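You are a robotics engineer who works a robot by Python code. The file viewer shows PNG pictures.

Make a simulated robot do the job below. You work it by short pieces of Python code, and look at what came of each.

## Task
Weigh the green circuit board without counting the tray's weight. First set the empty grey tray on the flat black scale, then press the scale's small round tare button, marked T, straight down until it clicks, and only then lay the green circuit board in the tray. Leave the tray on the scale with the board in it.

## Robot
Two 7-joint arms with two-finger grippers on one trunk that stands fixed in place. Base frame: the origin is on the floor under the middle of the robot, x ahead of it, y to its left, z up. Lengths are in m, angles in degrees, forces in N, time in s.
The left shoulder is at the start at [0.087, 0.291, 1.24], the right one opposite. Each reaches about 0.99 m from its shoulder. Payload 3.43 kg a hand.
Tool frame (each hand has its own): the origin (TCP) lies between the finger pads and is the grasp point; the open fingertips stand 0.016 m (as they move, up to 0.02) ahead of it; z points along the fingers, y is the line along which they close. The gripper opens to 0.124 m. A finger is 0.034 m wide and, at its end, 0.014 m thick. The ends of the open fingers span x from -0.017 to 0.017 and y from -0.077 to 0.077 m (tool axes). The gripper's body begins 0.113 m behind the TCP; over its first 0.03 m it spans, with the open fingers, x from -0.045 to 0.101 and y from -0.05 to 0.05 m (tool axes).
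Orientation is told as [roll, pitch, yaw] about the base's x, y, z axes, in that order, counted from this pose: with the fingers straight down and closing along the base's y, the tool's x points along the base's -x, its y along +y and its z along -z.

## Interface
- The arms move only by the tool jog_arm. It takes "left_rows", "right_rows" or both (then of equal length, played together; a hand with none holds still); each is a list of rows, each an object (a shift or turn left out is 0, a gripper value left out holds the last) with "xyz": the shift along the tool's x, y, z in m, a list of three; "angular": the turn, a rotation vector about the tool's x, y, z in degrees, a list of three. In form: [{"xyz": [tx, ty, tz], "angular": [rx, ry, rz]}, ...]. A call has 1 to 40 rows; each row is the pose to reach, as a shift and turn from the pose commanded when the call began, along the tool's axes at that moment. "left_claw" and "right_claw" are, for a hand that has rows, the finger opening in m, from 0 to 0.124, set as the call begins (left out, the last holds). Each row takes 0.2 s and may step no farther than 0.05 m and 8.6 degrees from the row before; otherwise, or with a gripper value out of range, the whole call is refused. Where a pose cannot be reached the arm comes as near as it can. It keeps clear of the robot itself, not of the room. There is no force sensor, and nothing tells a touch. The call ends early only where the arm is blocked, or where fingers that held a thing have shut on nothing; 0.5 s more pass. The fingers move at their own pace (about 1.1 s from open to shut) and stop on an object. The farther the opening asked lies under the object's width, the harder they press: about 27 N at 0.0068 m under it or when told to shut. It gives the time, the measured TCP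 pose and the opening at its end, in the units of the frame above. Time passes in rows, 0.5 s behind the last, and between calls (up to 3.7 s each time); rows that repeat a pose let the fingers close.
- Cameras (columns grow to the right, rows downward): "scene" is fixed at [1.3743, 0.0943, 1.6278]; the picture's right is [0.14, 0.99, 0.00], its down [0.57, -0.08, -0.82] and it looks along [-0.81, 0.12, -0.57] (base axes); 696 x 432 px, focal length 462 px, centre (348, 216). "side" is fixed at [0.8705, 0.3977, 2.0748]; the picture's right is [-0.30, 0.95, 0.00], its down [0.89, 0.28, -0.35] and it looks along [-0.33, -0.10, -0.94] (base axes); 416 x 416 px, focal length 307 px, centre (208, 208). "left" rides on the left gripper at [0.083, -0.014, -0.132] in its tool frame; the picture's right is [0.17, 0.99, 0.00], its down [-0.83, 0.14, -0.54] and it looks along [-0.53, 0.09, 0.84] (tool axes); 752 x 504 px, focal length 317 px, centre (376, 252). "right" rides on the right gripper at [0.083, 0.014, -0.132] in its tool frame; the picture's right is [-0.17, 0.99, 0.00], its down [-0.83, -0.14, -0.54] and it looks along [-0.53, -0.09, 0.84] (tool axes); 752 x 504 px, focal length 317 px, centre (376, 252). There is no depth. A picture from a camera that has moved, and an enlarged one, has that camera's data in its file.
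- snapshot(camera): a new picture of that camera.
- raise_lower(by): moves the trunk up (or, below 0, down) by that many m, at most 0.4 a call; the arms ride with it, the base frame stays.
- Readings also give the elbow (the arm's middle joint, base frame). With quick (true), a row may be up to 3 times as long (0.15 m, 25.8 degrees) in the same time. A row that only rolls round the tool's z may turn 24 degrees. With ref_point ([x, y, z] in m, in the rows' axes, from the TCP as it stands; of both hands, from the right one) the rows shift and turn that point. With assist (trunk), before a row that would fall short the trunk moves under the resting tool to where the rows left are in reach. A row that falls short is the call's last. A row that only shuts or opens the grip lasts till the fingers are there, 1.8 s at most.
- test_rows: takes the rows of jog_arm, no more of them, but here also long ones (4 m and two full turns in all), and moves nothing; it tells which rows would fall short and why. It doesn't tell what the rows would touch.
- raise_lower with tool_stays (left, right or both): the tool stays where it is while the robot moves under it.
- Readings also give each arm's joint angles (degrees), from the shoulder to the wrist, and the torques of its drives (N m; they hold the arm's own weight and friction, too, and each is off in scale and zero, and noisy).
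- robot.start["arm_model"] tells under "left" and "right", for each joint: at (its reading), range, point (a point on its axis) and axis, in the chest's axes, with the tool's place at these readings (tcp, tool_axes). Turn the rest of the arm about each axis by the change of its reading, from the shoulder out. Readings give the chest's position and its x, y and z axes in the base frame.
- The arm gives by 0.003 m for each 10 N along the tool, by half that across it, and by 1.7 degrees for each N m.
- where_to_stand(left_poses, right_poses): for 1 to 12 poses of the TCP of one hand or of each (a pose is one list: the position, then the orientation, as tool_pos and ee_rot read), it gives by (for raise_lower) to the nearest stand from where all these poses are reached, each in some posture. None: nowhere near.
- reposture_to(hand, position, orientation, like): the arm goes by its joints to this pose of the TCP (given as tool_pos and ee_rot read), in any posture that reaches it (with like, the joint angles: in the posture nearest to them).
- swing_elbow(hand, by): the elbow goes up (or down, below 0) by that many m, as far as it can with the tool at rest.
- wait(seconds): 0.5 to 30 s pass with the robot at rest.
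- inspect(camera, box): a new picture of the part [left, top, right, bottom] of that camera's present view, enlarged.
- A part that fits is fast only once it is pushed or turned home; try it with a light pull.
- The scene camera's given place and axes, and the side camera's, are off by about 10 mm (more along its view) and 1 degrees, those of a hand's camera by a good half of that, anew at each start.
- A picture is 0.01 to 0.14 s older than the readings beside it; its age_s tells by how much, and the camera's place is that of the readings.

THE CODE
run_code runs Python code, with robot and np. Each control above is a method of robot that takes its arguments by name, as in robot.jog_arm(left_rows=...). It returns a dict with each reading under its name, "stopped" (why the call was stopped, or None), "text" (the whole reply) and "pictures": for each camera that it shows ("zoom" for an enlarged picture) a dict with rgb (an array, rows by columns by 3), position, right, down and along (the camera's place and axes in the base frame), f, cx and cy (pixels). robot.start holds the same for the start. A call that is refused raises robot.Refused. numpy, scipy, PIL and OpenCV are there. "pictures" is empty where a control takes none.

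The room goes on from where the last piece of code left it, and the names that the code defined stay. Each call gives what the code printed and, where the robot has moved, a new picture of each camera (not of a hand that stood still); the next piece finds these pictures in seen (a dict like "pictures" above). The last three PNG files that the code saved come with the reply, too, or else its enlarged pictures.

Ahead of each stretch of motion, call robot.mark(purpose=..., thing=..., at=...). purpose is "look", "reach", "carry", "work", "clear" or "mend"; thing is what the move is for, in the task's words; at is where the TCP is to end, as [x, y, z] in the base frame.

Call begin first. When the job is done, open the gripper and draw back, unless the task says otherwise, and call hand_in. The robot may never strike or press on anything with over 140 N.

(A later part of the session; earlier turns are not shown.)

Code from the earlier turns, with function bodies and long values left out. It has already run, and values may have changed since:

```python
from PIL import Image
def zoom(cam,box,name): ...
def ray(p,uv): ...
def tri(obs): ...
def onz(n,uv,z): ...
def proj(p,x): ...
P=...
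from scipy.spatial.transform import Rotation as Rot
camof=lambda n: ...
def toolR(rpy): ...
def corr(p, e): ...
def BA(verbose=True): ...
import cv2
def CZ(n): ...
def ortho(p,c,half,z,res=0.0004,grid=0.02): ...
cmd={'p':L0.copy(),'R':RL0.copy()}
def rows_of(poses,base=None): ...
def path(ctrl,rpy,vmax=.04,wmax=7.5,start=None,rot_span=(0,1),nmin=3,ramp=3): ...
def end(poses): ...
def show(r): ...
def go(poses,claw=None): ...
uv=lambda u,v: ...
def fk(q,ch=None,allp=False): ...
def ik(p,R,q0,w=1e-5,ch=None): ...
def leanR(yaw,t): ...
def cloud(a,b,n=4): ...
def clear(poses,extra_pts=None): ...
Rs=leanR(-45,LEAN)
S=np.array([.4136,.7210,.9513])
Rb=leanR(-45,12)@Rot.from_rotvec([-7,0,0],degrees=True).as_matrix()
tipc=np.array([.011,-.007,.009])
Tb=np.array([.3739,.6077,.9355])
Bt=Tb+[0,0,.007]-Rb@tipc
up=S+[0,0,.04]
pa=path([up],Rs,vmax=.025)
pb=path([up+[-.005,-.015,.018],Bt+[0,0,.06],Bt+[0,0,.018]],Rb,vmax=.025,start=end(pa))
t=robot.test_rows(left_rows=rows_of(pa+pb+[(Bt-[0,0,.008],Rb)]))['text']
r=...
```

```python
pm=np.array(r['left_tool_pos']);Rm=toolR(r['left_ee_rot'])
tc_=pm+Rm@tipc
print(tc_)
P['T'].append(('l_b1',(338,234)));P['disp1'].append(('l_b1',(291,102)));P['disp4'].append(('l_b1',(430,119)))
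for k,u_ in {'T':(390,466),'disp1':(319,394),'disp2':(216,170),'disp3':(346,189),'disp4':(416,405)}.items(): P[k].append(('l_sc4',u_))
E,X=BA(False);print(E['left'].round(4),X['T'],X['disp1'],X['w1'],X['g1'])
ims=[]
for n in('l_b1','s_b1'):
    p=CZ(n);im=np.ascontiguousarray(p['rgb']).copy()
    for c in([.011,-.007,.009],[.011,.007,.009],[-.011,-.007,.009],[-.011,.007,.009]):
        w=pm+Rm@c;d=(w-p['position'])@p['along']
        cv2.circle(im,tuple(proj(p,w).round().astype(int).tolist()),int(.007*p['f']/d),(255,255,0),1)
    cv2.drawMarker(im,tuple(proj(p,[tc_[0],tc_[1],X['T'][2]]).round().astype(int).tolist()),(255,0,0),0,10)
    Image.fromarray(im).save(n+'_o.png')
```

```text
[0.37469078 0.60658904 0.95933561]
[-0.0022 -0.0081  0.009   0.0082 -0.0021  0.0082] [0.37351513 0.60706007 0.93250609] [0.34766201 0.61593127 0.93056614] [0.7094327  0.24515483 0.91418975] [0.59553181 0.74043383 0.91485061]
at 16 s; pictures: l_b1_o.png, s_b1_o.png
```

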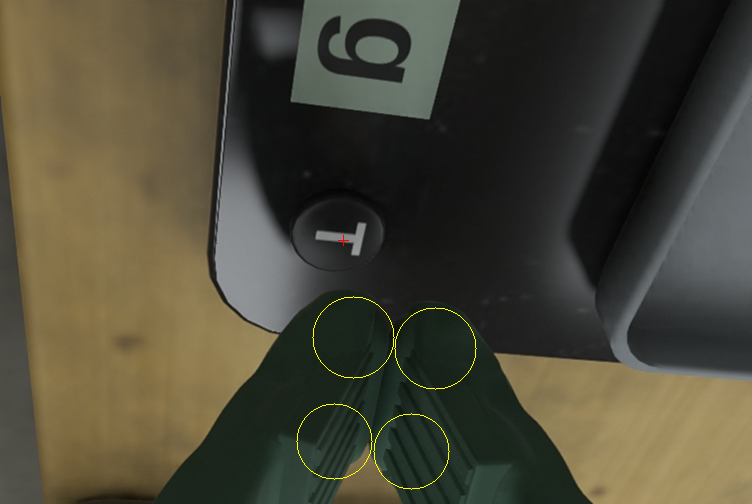

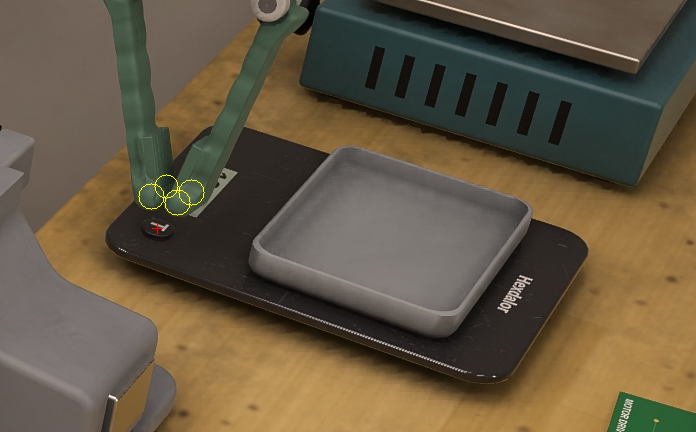

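```python
hov=cmd['p'].copy()
Pp=hov+[0,0,-.024]
robot.mark(purpose='work',thing='tare button',at=Pp.tolist())
r=go(path([Pp],Rb,vmax=.008))
zoom('scene',[465,165,537,210],'s_b2')
zoom('left',[250,0,530,300],'l_b2')
```

```text
stopped None
time 17.0
left_tool_pos [0.3866, 0.606, 0.9506]
left_ee_rot [6.9, -12.1, -44.9]
left_width 0.0
left_joint angles [59.7, 111.7, -43.8, 121.0, -54.9, 8.1, 67.8]
left_joint torques [2.82, 16.63, 7.72, -2.7, 0.5, -0.08, 0.07]
left_elbow [0.0506, 0.6565, 1.358]
chest position [0.0694, -0.0012, 1.2502]
cmd [0.3842 0.6057 0.9484]
s_b2 (432, 696, 3) 4436.5 -1120.8 489.6
l_b2 (504, 752, 3) 533.0 352.5 423.4
at 17 s; pictures: scene, left, side, s_b2.png, l_b2.png
```

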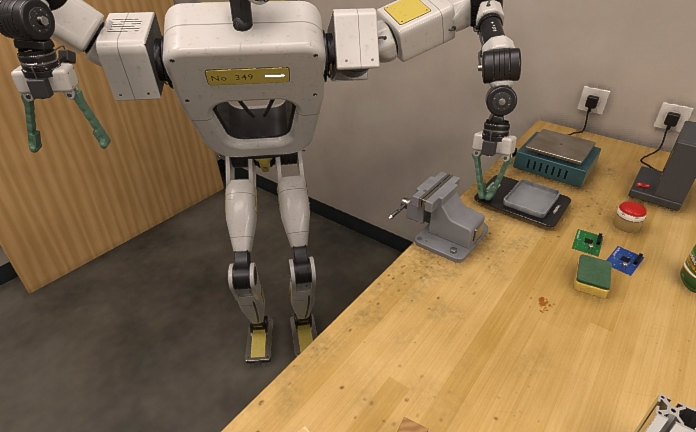

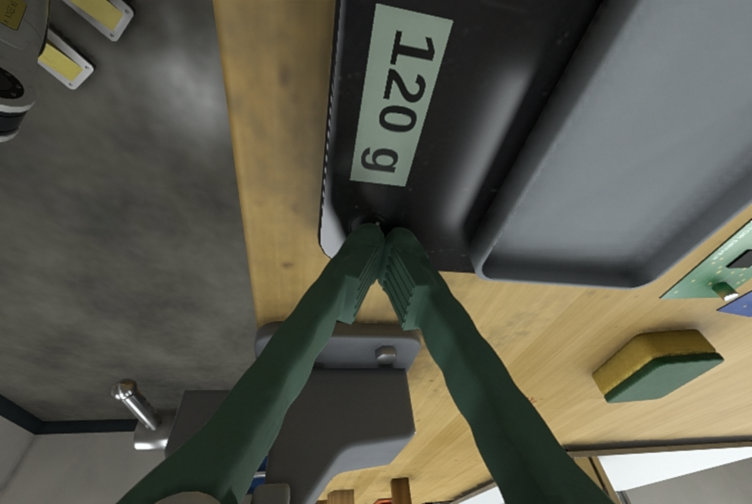

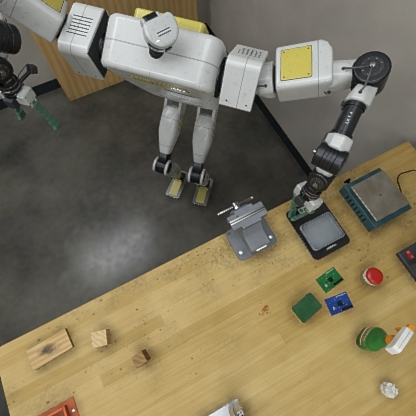

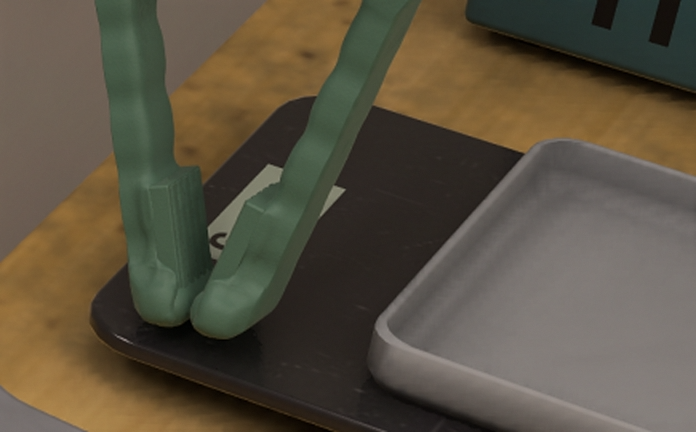

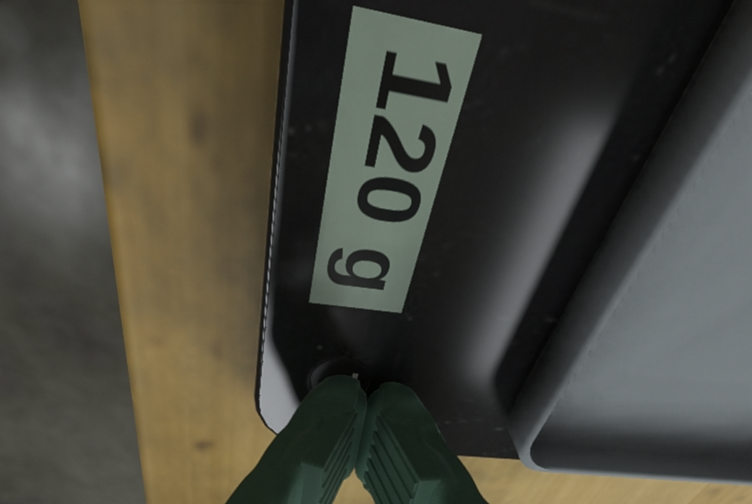

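```python
rp1=r
zoom('left',[325,175,435,255],'l_b3')
zoom('scene',[474,186,500,204],'s_b3')
zoom('left',[250,0,530,300],'l_b2')
print(np.array(r['left_tool_pos'])+toolR(r['left_ee_rot'])@tipc-[0,0,.007])
```

```text
l_b3 (504, 752, 3) 1998.9 350.8 485.1
s_b3 (432, 696, 3) 7394.1 -1876.0 552.0
l_b2 (504, 752, 3) 533.0 352.5 423.4
[0.37629078 0.60798904 0.93173561]
at 17 s; pictures: l_b3.png, s_b3.png, l_b2.png
```

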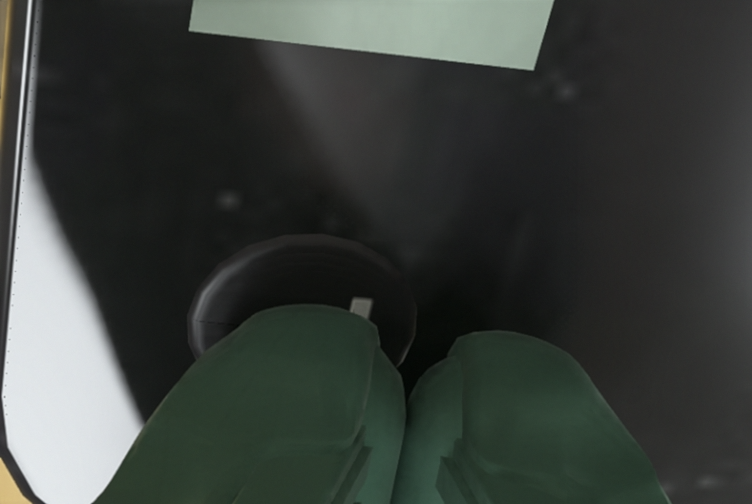

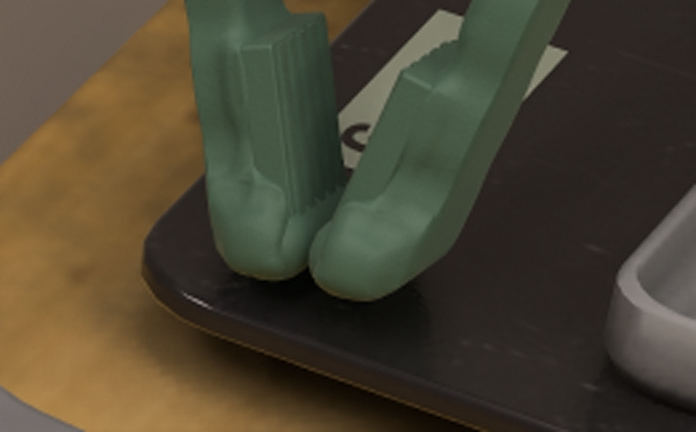

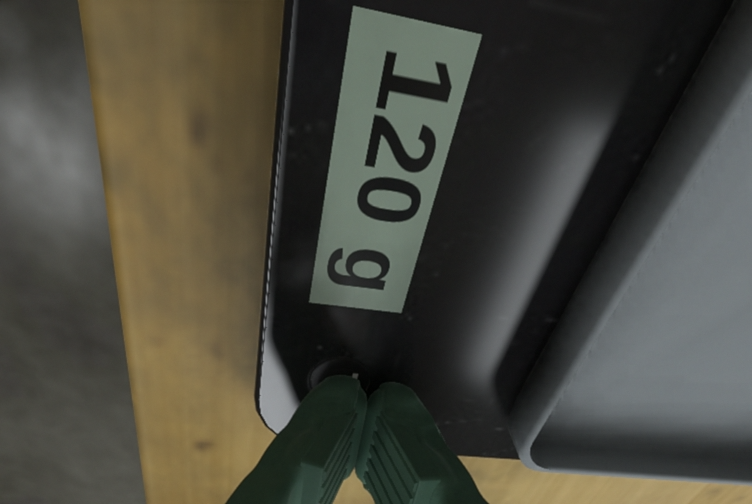

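```python
def relT(n,d1,d4,tuv,dz):
    p=CZ(n)
    # plane height such that the display's short side is 24 mm
    zs=np.linspace(.92,.945,251);z=zs[np.argmin([abs(np.linalg.norm(onz(p,d1,z)-onz(p,d4,z))-.024) for z in zs])]
    m=(onz(p,d1,z)+onz(p,d4,z))/2
    return round(z,4),[(d,((onz(p,tuv,z+d/1000)-m)[:2]*1000).round(2).tolist()) for d in dz]
print(relT('l_b1',(291,102),(430,119),(362,222.5),[2.5]))
print(relT('l_b3',(189,31),(534,70),(363,298),[2.5,2,1.5,1,.5,0]))
```

```text
(np.float64(0.9311), [(2.5, [17.43, -12.14])])
(np.float64(0.9317), [(2.5, [16.16, -11.35]), (2, [16.53, -11.55]), (1.5, [16.91, -11.75]), (1, [17.28, -11.94]), (0.5, [17.65, -12.14]), (0, [18.02, -12.34])])
at 17 s; pictures: none, as the robot has not moved
```

```python
Pp=cmd['p']+[-.0005,0,-.002]
robot.mark(purpose='work',thing='tare button',at=Pp.tolist())
r=go([(Pp,Rb)])
zoom('left',[325,175,435,255],'l_b4')
```

```text
stopped None
time 17.4
left_tool_pos [0.3865, 0.6059, 0.9505]
left_ee_rot [6.9, -12.1, -44.9]
left_width 0.0
left_joint angles [59.7, 111.8, -44.0, 121.0, -54.7, 8.1, 67.7]
left_joint torques [1.55, 15.86, 5.64, -2.23, -0.23, 0.1, 0.09]
left_elbow [0.05, 0.6592, 1.3591]
chest position [0.0694, -0.0008, 1.2496]
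cmd [0.3837 0.6057 0.9464]
l_b4 (504, 752, 3) 1998.9 350.8 485.1
at 17 s; pictures: scene, side, l_b4.png
```

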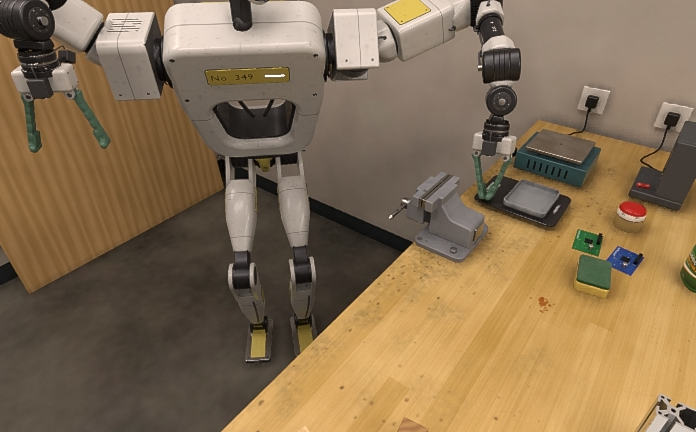

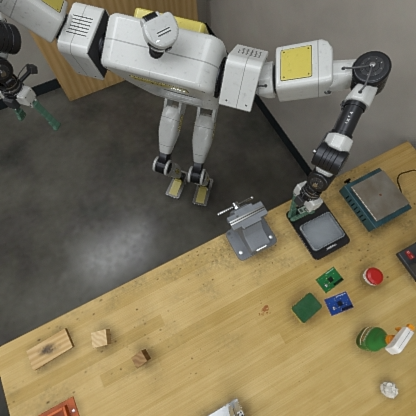

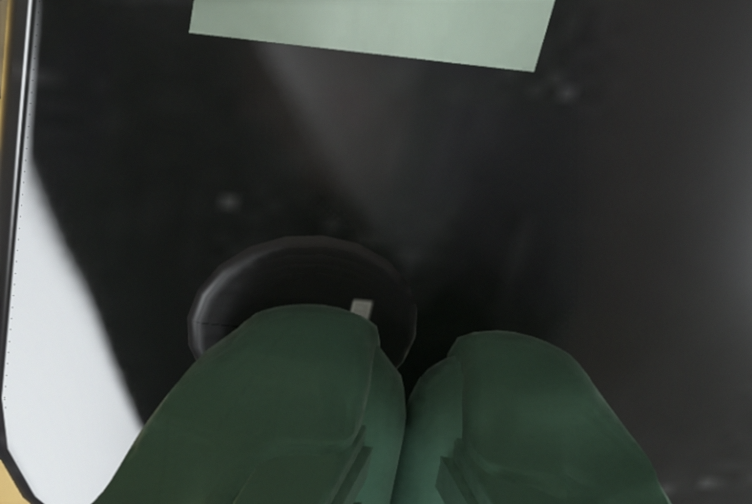

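```python
upb=cmd['p']+[0.001,0,.045]
robot.mark(purpose='clear',thing='tare button',at=upb.tolist())
r=go(path([upb],Rb,vmax=.02))
zoom('scene',[465,150,581,237],'s_b5');
```

```text
stopped None
time 18.6
left_tool_pos [0.3863, 0.6046, 0.9925]
left_ee_rot [6.8, -12.0, -44.8]
left_width 0.0
left_joint angles [60.3, 114.6, -38.5, 121.6, -58.6, 13.0, 69.2]
left_joint torques [3.72, 18.31, 10.06, -3.66, 0.58, 0.03, 0.05]
left_elbow [0.0384, 0.646, 1.3739]
chest position [0.0699, 0.0006, 1.2497]
cmd [0.3847 0.6057 0.9914]
s_b5 (432, 696, 3) 2294.7 -521.0 327.7
at 19 s; pictures: scene, left, side, s_b5.png
```

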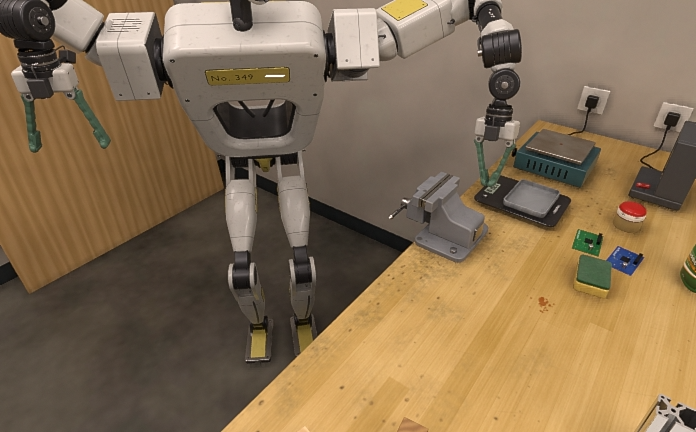

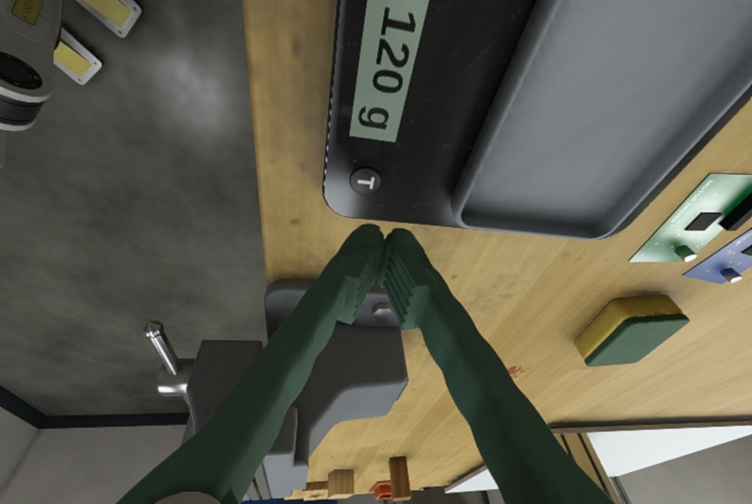

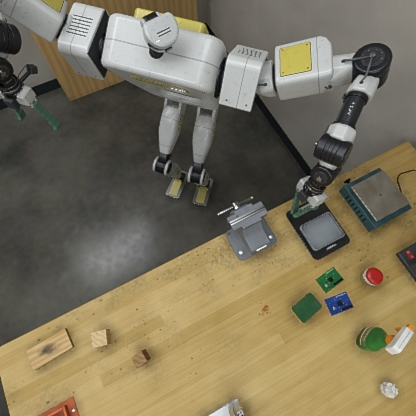

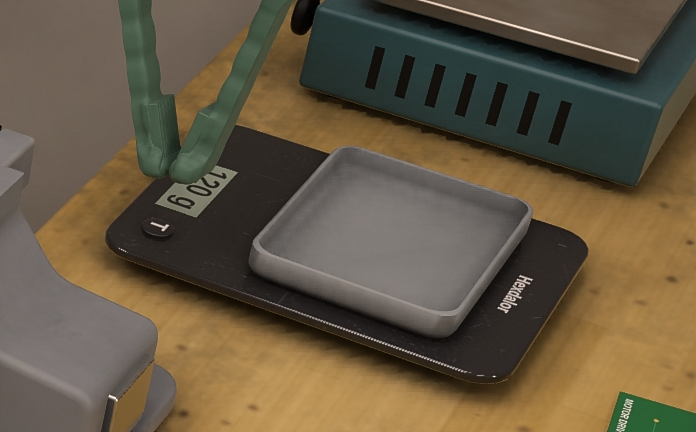

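```python
r=robot.wait(seconds=1.5);show(r)
zoom('left',[250,0,530,300],'l_b6');
```

```text
stopped None
time 20.1
left_tool_pos [0.3864, 0.6047, 0.9923]
left_ee_rot [6.6, -12.1, -44.9]
left_width 0.0
left_joint angles [60.3, 114.6, -38.5, 121.6, -58.6, 13.0, 69.1]
left_joint torques [4.14, 18.09, 10.19, -3.55, 0.6, -0.04, 0.07]
left_elbow [0.0398, 0.6481, 1.3753]
chest position [0.0699, 0.0005, 1.2497]
l_b6 (504, 752, 3) 533.0 352.5 423.4
at 20 s; pictures: scene, side, l_b6.png
```

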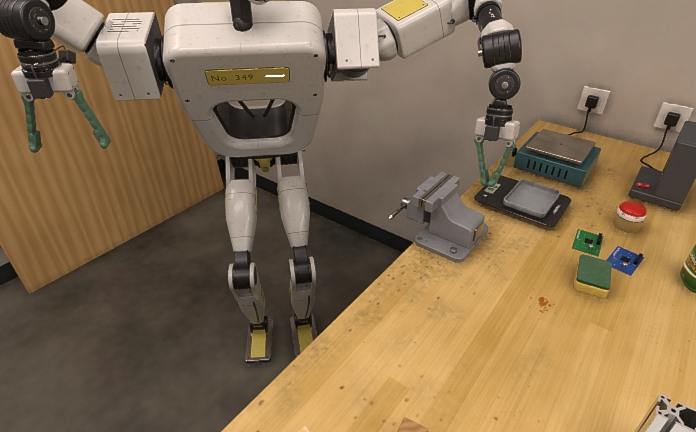

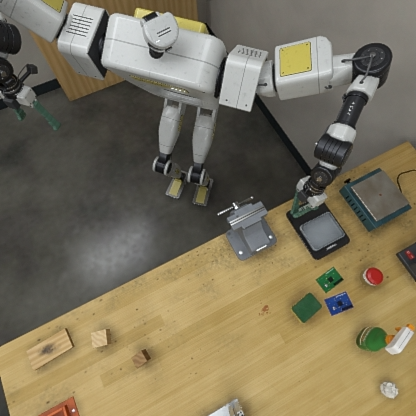

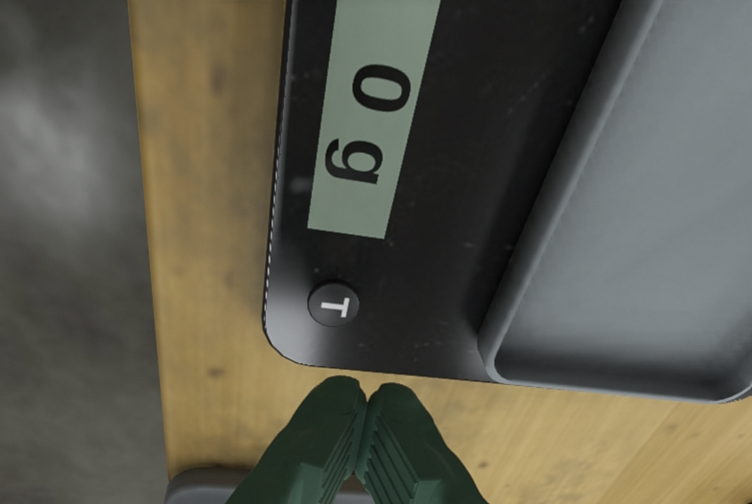

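```python
gc=np.mean([X[k] for k in('g1','g2','g3','g4')],0);print(gc)
ea=(X['g2']-X['g1']+X['g3']-X['g4']);ea[2]=0;ea/=np.linalg.norm(ea);eb=np.array([ea[1],-ea[0],0])
for k in('h1','h2','h3','h4','gcap','g1','g3','b1','b2'): print(k,np.round([(X[k]-gc)@ea,(X[k]-gc)@eb,(X[k]-gc)[2]],4))
yawg=np.degrees(np.arctan2(-eb[0],eb[1]));print(yawg)
H=gc+ea*.026+eb*.022;H[2]=.933
Rh=toolR([0,0,yawg])
pc=path([cmd['p']+[.03,.035,.035],H+[0,0,.11],H+[0,0,.03]],Rh)
print(H,len(pc),np.array([p for p,_ in pc]).round(3))
print(ik(H,Rh,np.array([-20,130,10,35,-50,60,56.])))
t=robot.test_rows(left_rows=rows_of(pc+[(H,Rh),(H+[0,0,.05],Rh)]))['text'];print(t)
if 'every row' in t:
    robot.mark(purpose='reach',thing='green circuit board',at=H.tolist())
    r=go(pc,claw=.018)
    zoom('left',[230,110,530,310],'l_h1')
    zoom('scene',[560,205,660,275],'s_h1')
```

```text
[0.57955844 0.79175658 0.9150126 ]
h1 [0.0394 0.0184 0.0093]
h2 [0.0396 0.0257 0.0092]
h3 [0.0001 0.0256 0.0092]
h4 [-0.0002  0.0185  0.0089]
gcap [-0.0281  0.0081  0.0116]
g1 [-0.0447 -0.0298 -0.0002]
g3 [0.0448 0.0296 0.0002]
b1 [-0.0649  0.0425  0.0002]
b2 [ 0.0215  0.0644 -0.0001]
-39.07096144098183
[0.57323914 0.82522398 0.933     ] 11 [[0.39  0.612 0.996]
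 [0.405 0.63  1.005]
 [0.427 0.655 1.013]
 [0.45  0.682 1.018]
 [0.474 0.71  1.02 ]
 [0.497 0.737 1.02 ]
 [0.521 0.764 1.017]
 [0.543 0.79  1.009]
 [0.563 0.814 0.993]
 [0.572 0.824 0.972]
 [0.573 0.825 0.963]]
(array([-48.60552764, 134.01319087,   3.44307611,  24.47554541,
       -32.90958232,  69.76508112,  64.55724394]), np.float64(5.838438928250647e-06))
every row is in reach
stopped None
time 23.2
left_tool_pos [0.5741, 0.8242, 0.9631]
left_ee_rot [-0.1, -0.2, -39.3]
left_width 0.0181
left_joint angles [-41.2, 134.2, -3.8, 31.1, -25.8, 69.5, 71.1]
left_joint torques [21.81, 6.9, 0.78, -10.05, -0.05, -0.11, 0.09]
left_elbow [0.3533, 0.5682, 1.2922]
chest position [0.0687, -0.0004, 1.2514]
cmd [0.5732 0.8252 0.963 ]
l_h1 (504, 752, 3) 795.3 366.0 357.3
s_h1 (432, 696, 3) 2852.0 -1268.9 67.9
at 23 s; pictures: scene, left, side, l_h1.png, s_h1.png
```

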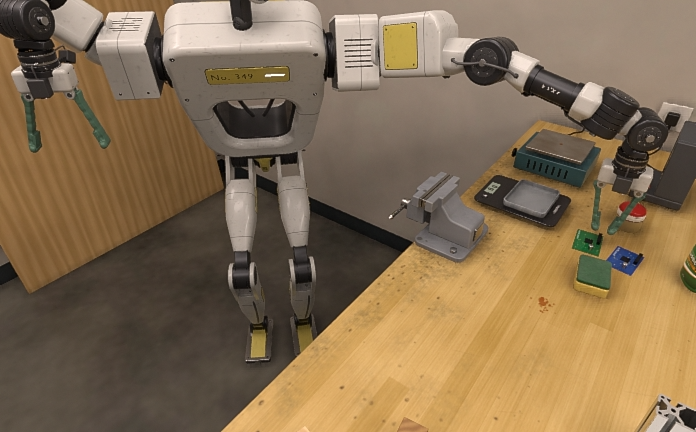

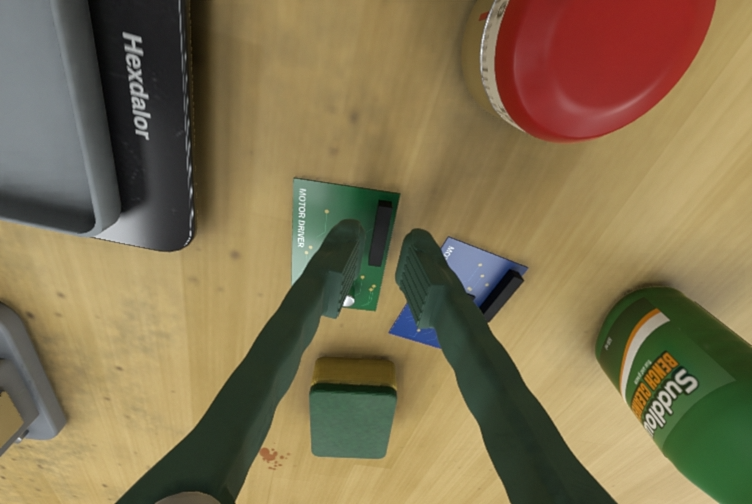

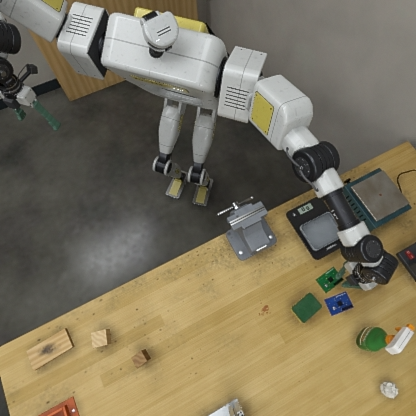

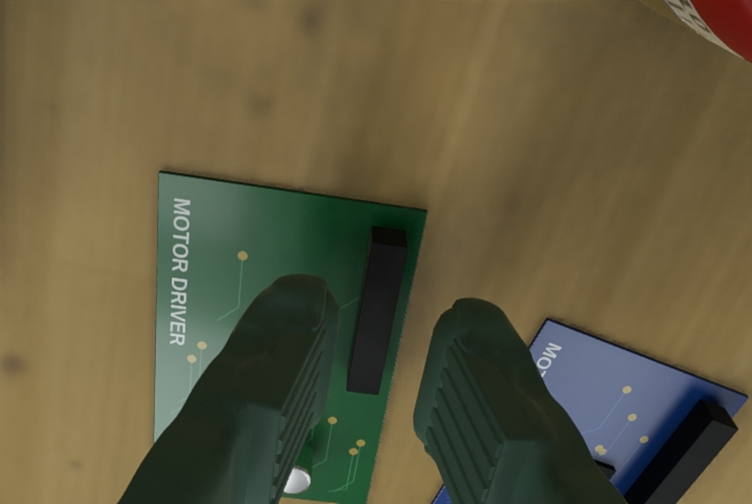

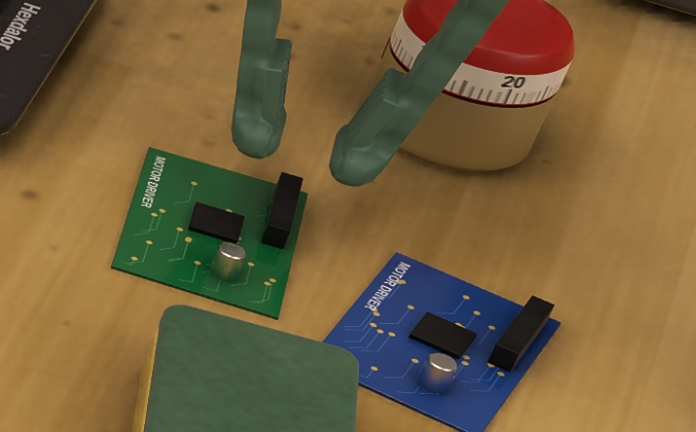

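```python
pm=np.array(r['left_tool_pos']);Rm=toolR(r['left_ee_rot']);p=CZ('l_h1')
for z in(.913,.915,.917):
    a=onz(p,(160,174),z);b=onz(p,(426,212),z);print(z,np.linalg.norm(a-b),a.round(4),b.round(4))
print(X['g2'],X['g3'],np.linalg.norm(X['g2']-X['g3']),np.linalg.norm(X['g1']-X['g4']))
for u_ in[(371,242),(407,247),(379,394),(347,391)]: print((Rm.T@(onz(p,u_,.9242)-pm)).round(4))
for u_ in[(339,318),(434,331)]: print('finger',(Rm.T@(onz(p,u_,pm[2]-.011)-pm)).round(4))
```

```text
0.913 0.05993856904651142 [0.5267 0.7969 0.913 ] [0.5643 0.8435 0.913 ]
0.915 0.05923563011299367 [0.5264 0.7977 0.915 ] [0.5636 0.8438 0.915 ]
0.917 0.05853269117947584 [0.526  0.7985 0.917 ] [0.5628 0.844  0.917 ]
[0.5263032  0.79691312 0.91480469] [0.56339581 0.84295603 0.9152372 ] 0.05912697007945428 0.0595558780203189
[ 0.0156 -0.0032  0.0389]
[0.0156 0.0047 0.0388]
[-0.0239  0.0051  0.039 ]
[-0.0242 -0.0027  0.039 ]
finger [ 0.0114 -0.009   0.011 ]
finger [0.0114 0.0094 0.0109]
at 23 s; pictures: none, as the robot has not moved
```

```python
H=cmd['p']+Rh@[.0005,.0008,0];H[2]=.9328
robot.mark(purpose='reach',thing='green circuit board',at=H.tolist())
r=go(path([H],Rh,vmax=.011))
r=go([(cmd['p'],cmd['R'])],claw=0.0)
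rh=r
zoom('left',[230,110,530,310],'l_h2')
zoom('scene',[560,205,660,275],'s_h2');
```

```text
stopped None
time 24.5
left_tool_pos [0.5744, 0.8238, 0.9335]
left_ee_rot [0.0, -0.2, -39.2]
left_width 0.0177
left_joint angles [-45.3, 133.5, -1.0, 29.6, -23.8, 68.1, 72.6]
left_joint torques [17.85, 5.21, 1.2, -7.55, 0.19, 0.17, 0.18]
left_elbow [0.3521, 0.5708, 1.2736]
chest position [0.0678, -0.0004, 1.2518]
cmd [0.5734 0.8262 0.9328]
stopped None
time 25.2
left_tool_pos [0.5738, 0.8251, 0.9343]
left_ee_rot [0.2, -0.3, -39.2]
left_width 0.008
left_joint angles [-45.2, 133.4, -0.9, 29.8, -23.9, 67.8, 72.6]
left_joint torques [19.47, 5.46, 0.74, -8.2, -0.11, -0.03, 0.09]
left_elbow [0.3521, 0.5708, 1.2736]
chest position [0.0681, 0.0, 1.2517]
cmd [0.5734 0.8262 0.9328]
l_h2 (504, 752, 3) 795.3 366.0 357.3
s_h2 (432, 696, 3) 2852.0 -1268.9 67.9
at 25 s; pictures: scene, left, side, l_h2.png, s_h2.png
```

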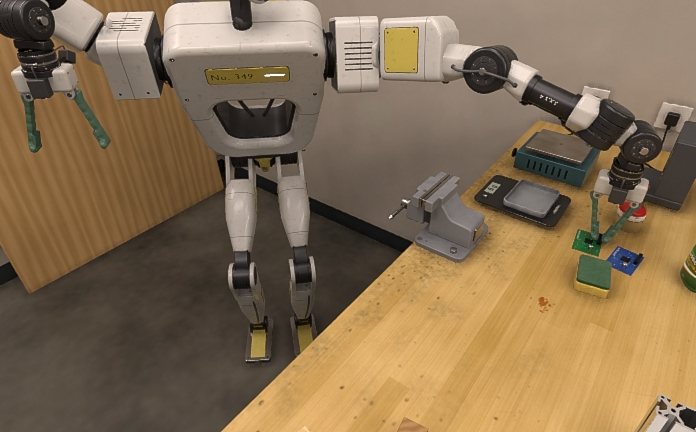

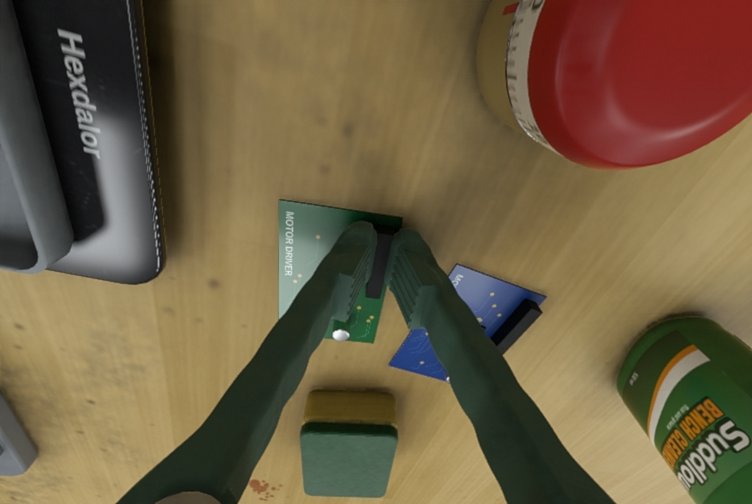

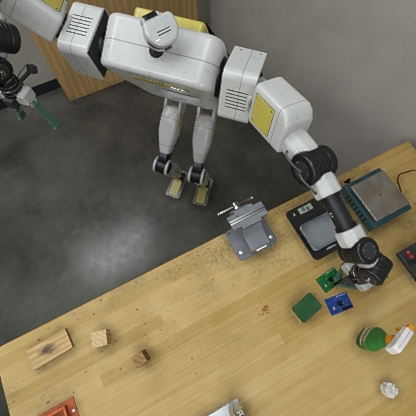

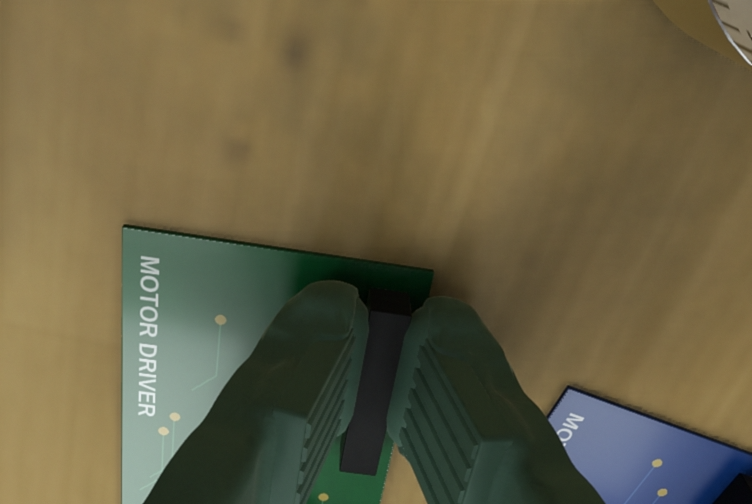

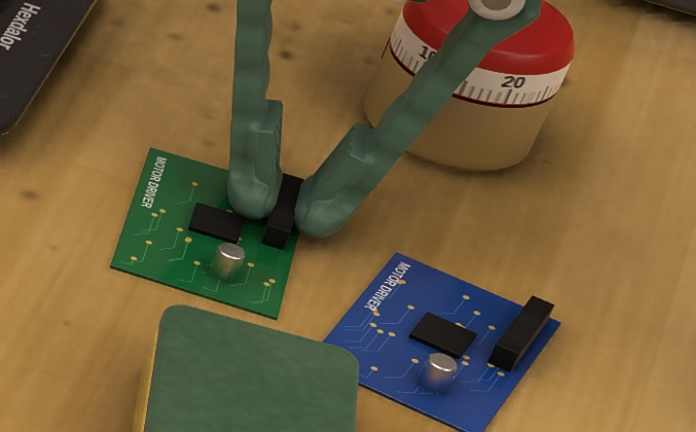

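```python
zoom('scene',[465,165,581,237],'s_tr5')
Image.fromarray(ortho(CZ('s_tr5'),(.41,.72),.12,.948)).save('o1.png')
Rp=toolR([0,0,-45])
D=np.array([*uv(.802+.022-.006,.220+.026),.955])
robot.mark(purpose='carry',thing='green circuit board',at=D.tolist())
r=go(path([cmd['p']+[0,0,.04]],Rh,vmax=.016))
zoom('scene',[555,190,665,275],'s_h3');
```

```text
s_tr5 (432, 696, 3) 2772.8 -702.0 306.0
stopped None
time 26.4
left_tool_pos [0.5733, 0.8253, 0.973]
left_ee_rot [0.0, 0.1, -39.2]
left_width 0.008
left_joint angles [-40.4, 134.6, -5.0, 30.8, -26.1, 70.5, 71.0]
left_joint torques [20.55, 7.82, 0.65, -10.22, 0.09, 0.06, 0.13]
left_elbow [0.3511, 0.5655, 1.2947]
chest position [0.0694, 0.0008, 1.2509]
cmd [0.5734 0.8262 0.9728]
s_h3 (432, 696, 3) 2348.7 -983.6 132.1
at 26 s; pictures: scene, left, side, s_tr5.png, o1.png, s_h3.png
```

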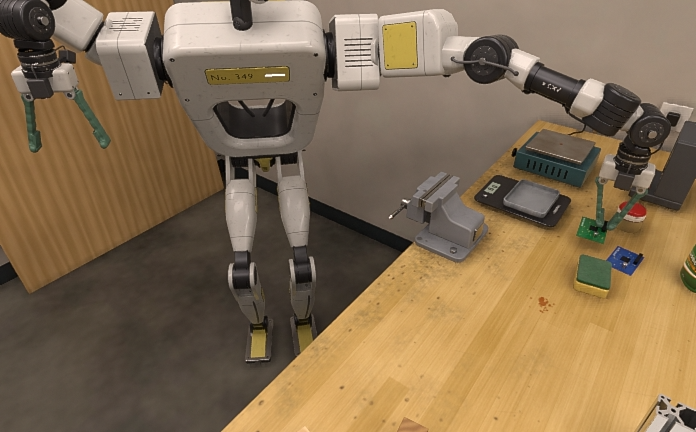

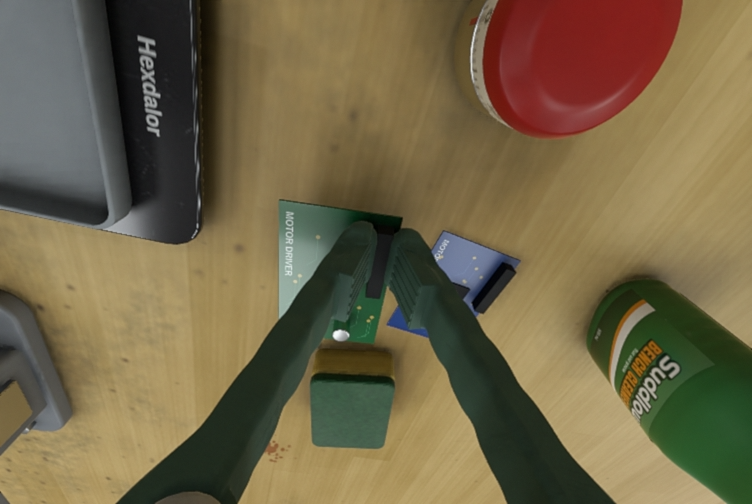

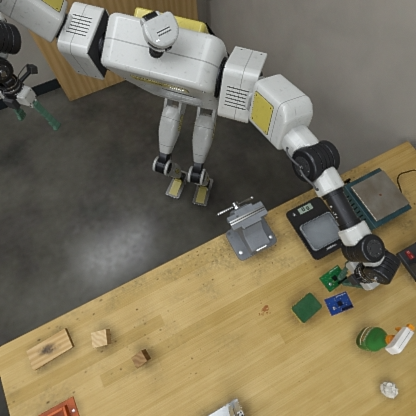

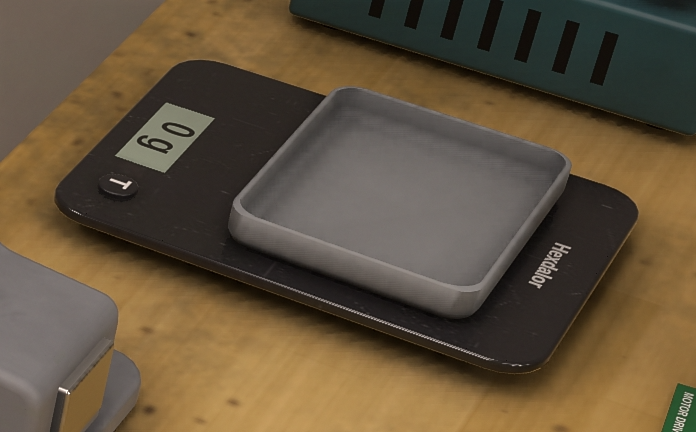

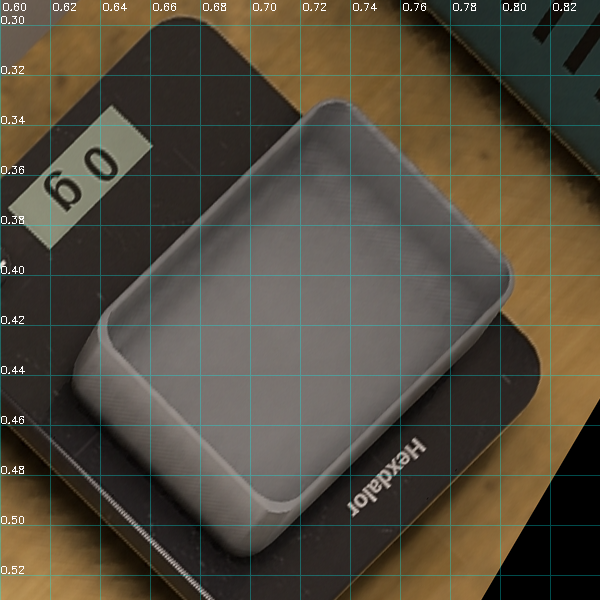

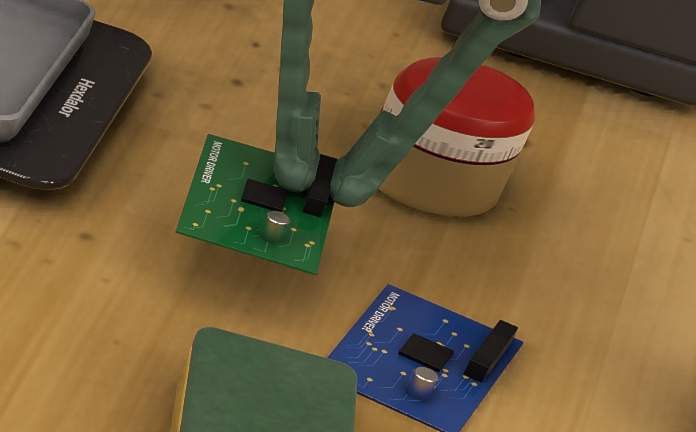

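```python
D[2]=.9545
pd1=path([cmd['p']+[-.03,-.015,.04],D+[0,0,.075],D+[0,0,.06],D+[0,0,.008]],Rp,vmax=.035)
pd=pd1+[(D+[0,0,.002],Rp),(D,Rp)]
print(D,np.array([p for p,_ in pd]).round(3))
t=robot.test_rows(left_rows=rows_of(pd))['text'];print(t)
if 'every row' in t:
    robot.mark(purpose='carry',thing='green circuit board',at=D.tolist())
    r=go(pd)
    zoom('scene',[465,165,581,237],'s_d1')
```

```text
[0.40446508 0.75236162 0.9545    ] [[0.568 0.823 0.979]
 [0.549 0.815 0.991]
 [0.522 0.803 1.002]
 [0.492 0.79  1.01 ]
 [0.462 0.777 1.014]
 [0.431 0.764 1.012]
 [0.408 0.754 0.994]
 [0.405 0.752 0.971]
 [0.404 0.752 0.962]
 [0.404 0.752 0.956]
 [0.404 0.752 0.954]]
every row is in reach
stopped None
time 28.9
left_tool_pos [0.405, 0.7517, 0.9554]
left_ee_rot [-0.1, 0.0, -44.9]
left_width 0.008
left_joint angles [9.3, 126.1, -26.0, 89.2, -38.0, 34.0, 59.7]
left_joint torques [10.61, 18.94, 4.78, -5.86, 0.28, 0.07, 0.11]
left_elbow [0.1948, 0.6081, 1.4268]
chest position [0.0701, -0.0012, 1.25]
cmd [0.4045 0.7524 0.9545]
s_d1 (432, 696, 3) 2772.8 -702.0 306.0
at 29 s; pictures: scene, left, side, s_d1.png
```

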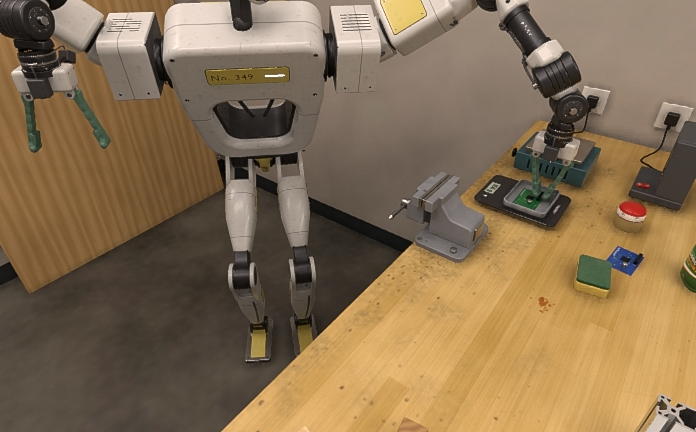

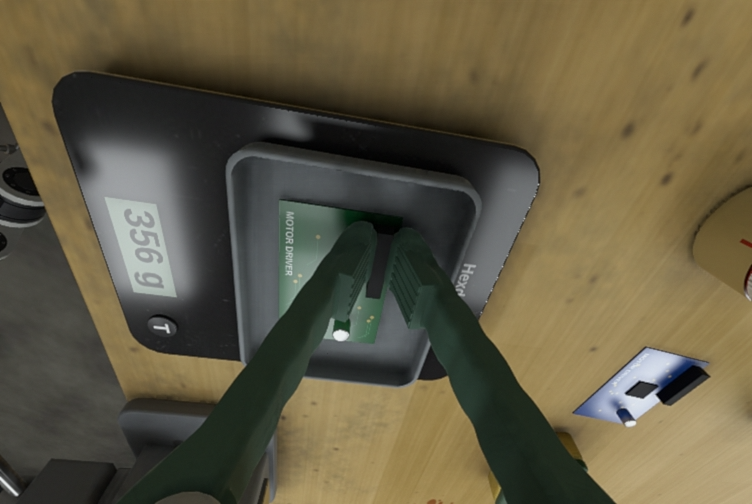

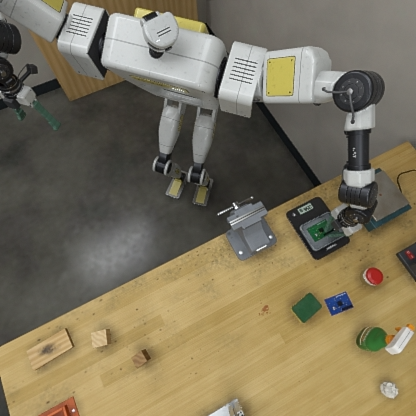

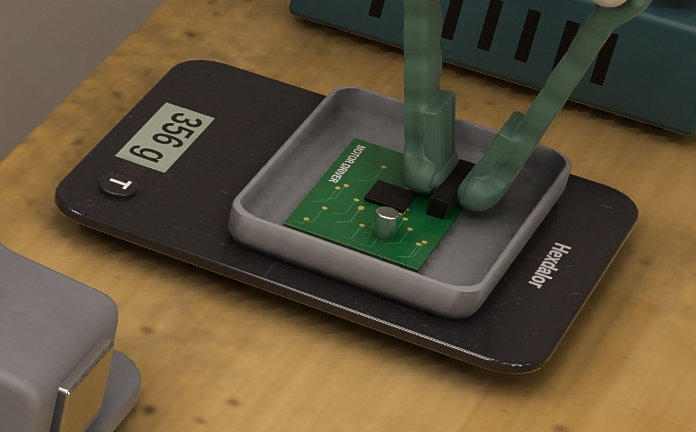

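```python
F=D+[-.01,-.05,.17]
pe=path([D+[0,0,.045]],Rp,vmax=.025)
pf=path([D+[0,0,.11],F],Rp,start=end(pe))
t=robot.test_rows(left_rows=rows_of(pe+pf))['text'];print(t)
if 'every row' in t:
    robot.mark(purpose='clear',thing='green circuit board',at=F.tolist())
    r=go([(cmd['p'],cmd['R'])],claw=.017)
    r=go(pe)
    r=go(pf,claw=.124)
    zoom('scene',[465,165,581,237],'s_end')
```

```text
every row is in reach
stopped None
time 29.7
left_tool_pos [0.4054, 0.7522, 0.9555]
left_ee_rot [0.0, -0.1, -44.9]
left_width 0.0163
left_joint angles [9.3, 126.1, -26.0, 89.1, -37.9, 34.0, 59.7]
left_joint torques [9.54, 18.96, 4.77, -5.35, 0.03, 0.16, 0.11]
left_elbow [0.1948, 0.6081, 1.4268]
chest position [0.0701, -0.0011, 1.2499]
cmd [0.4045 0.7524 0.9545]
stopped None
time 31.0
left_tool_pos [0.4045, 0.7516, 0.9995]
left_ee_rot [-0.1, 0.0, -44.9]
left_width 0.0163
left_joint angles [13.7, 129.5, -27.6, 89.6, -40.4, 37.8, 58.7]
left_joint torques [10.79, 21.36, 5.85, -7.2, 0.01, 0.03, 0.08]
left_elbow [0.1814, 0.5969, 1.4537]
chest position [0.0703, -0.0008, 1.2499]
cmd [0.4045 0.7524 0.9995]
stopped None
time 32.6
left_tool_pos [0.3939, 0.7003, 1.1246]
left_ee_rot [0.3, -0.2, -44.9]
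left_width 0.124
left_joint angles [27.7, 136.4, -22.1, 94.9, -58.4, 43.9, 54.9]
left_joint torques [8.73, 19.16, 6.77, -7.54, -0.05, 0.01, 0.11]
left_elbow [0.1333, 0.5642, 1.5078]
chest position [0.0703, -0.001, 1.2501]
cmd [0.3945 0.7024 1.1245]
s_end (432, 696, 3) 2772.8 -702.0 306.0
at 33 s; pictures: scene, left, side, s_end.png
```

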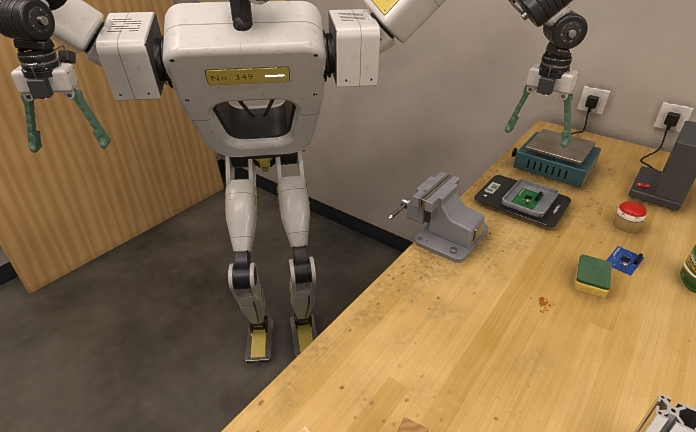

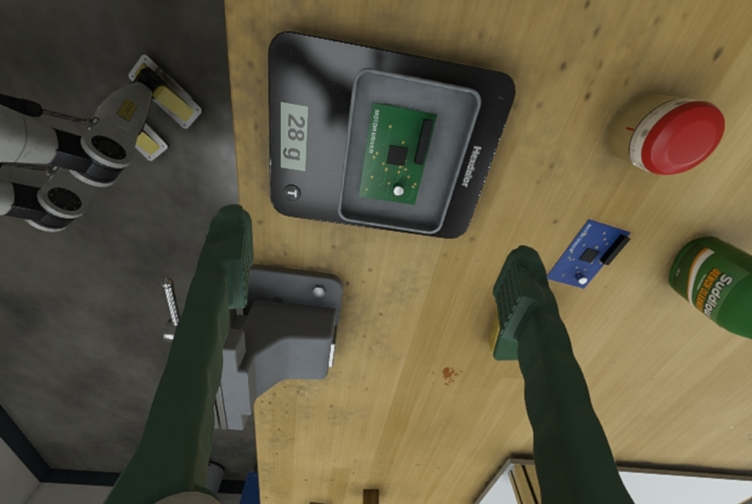

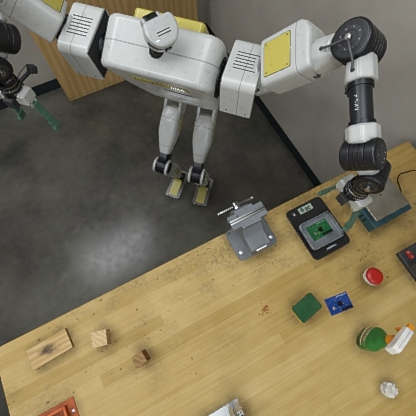

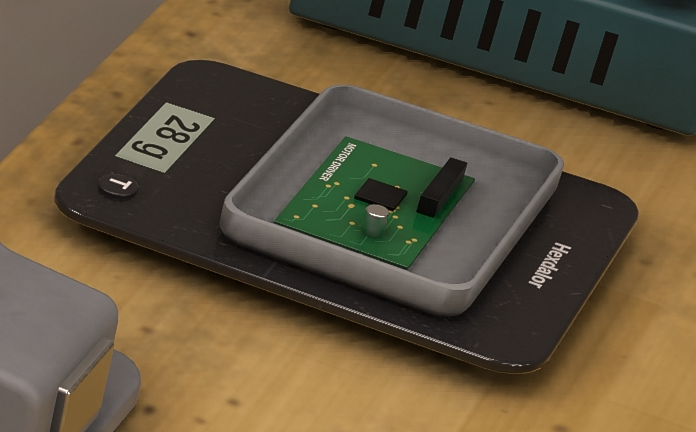

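Request:
hand_in()

```text
Handed in.
```

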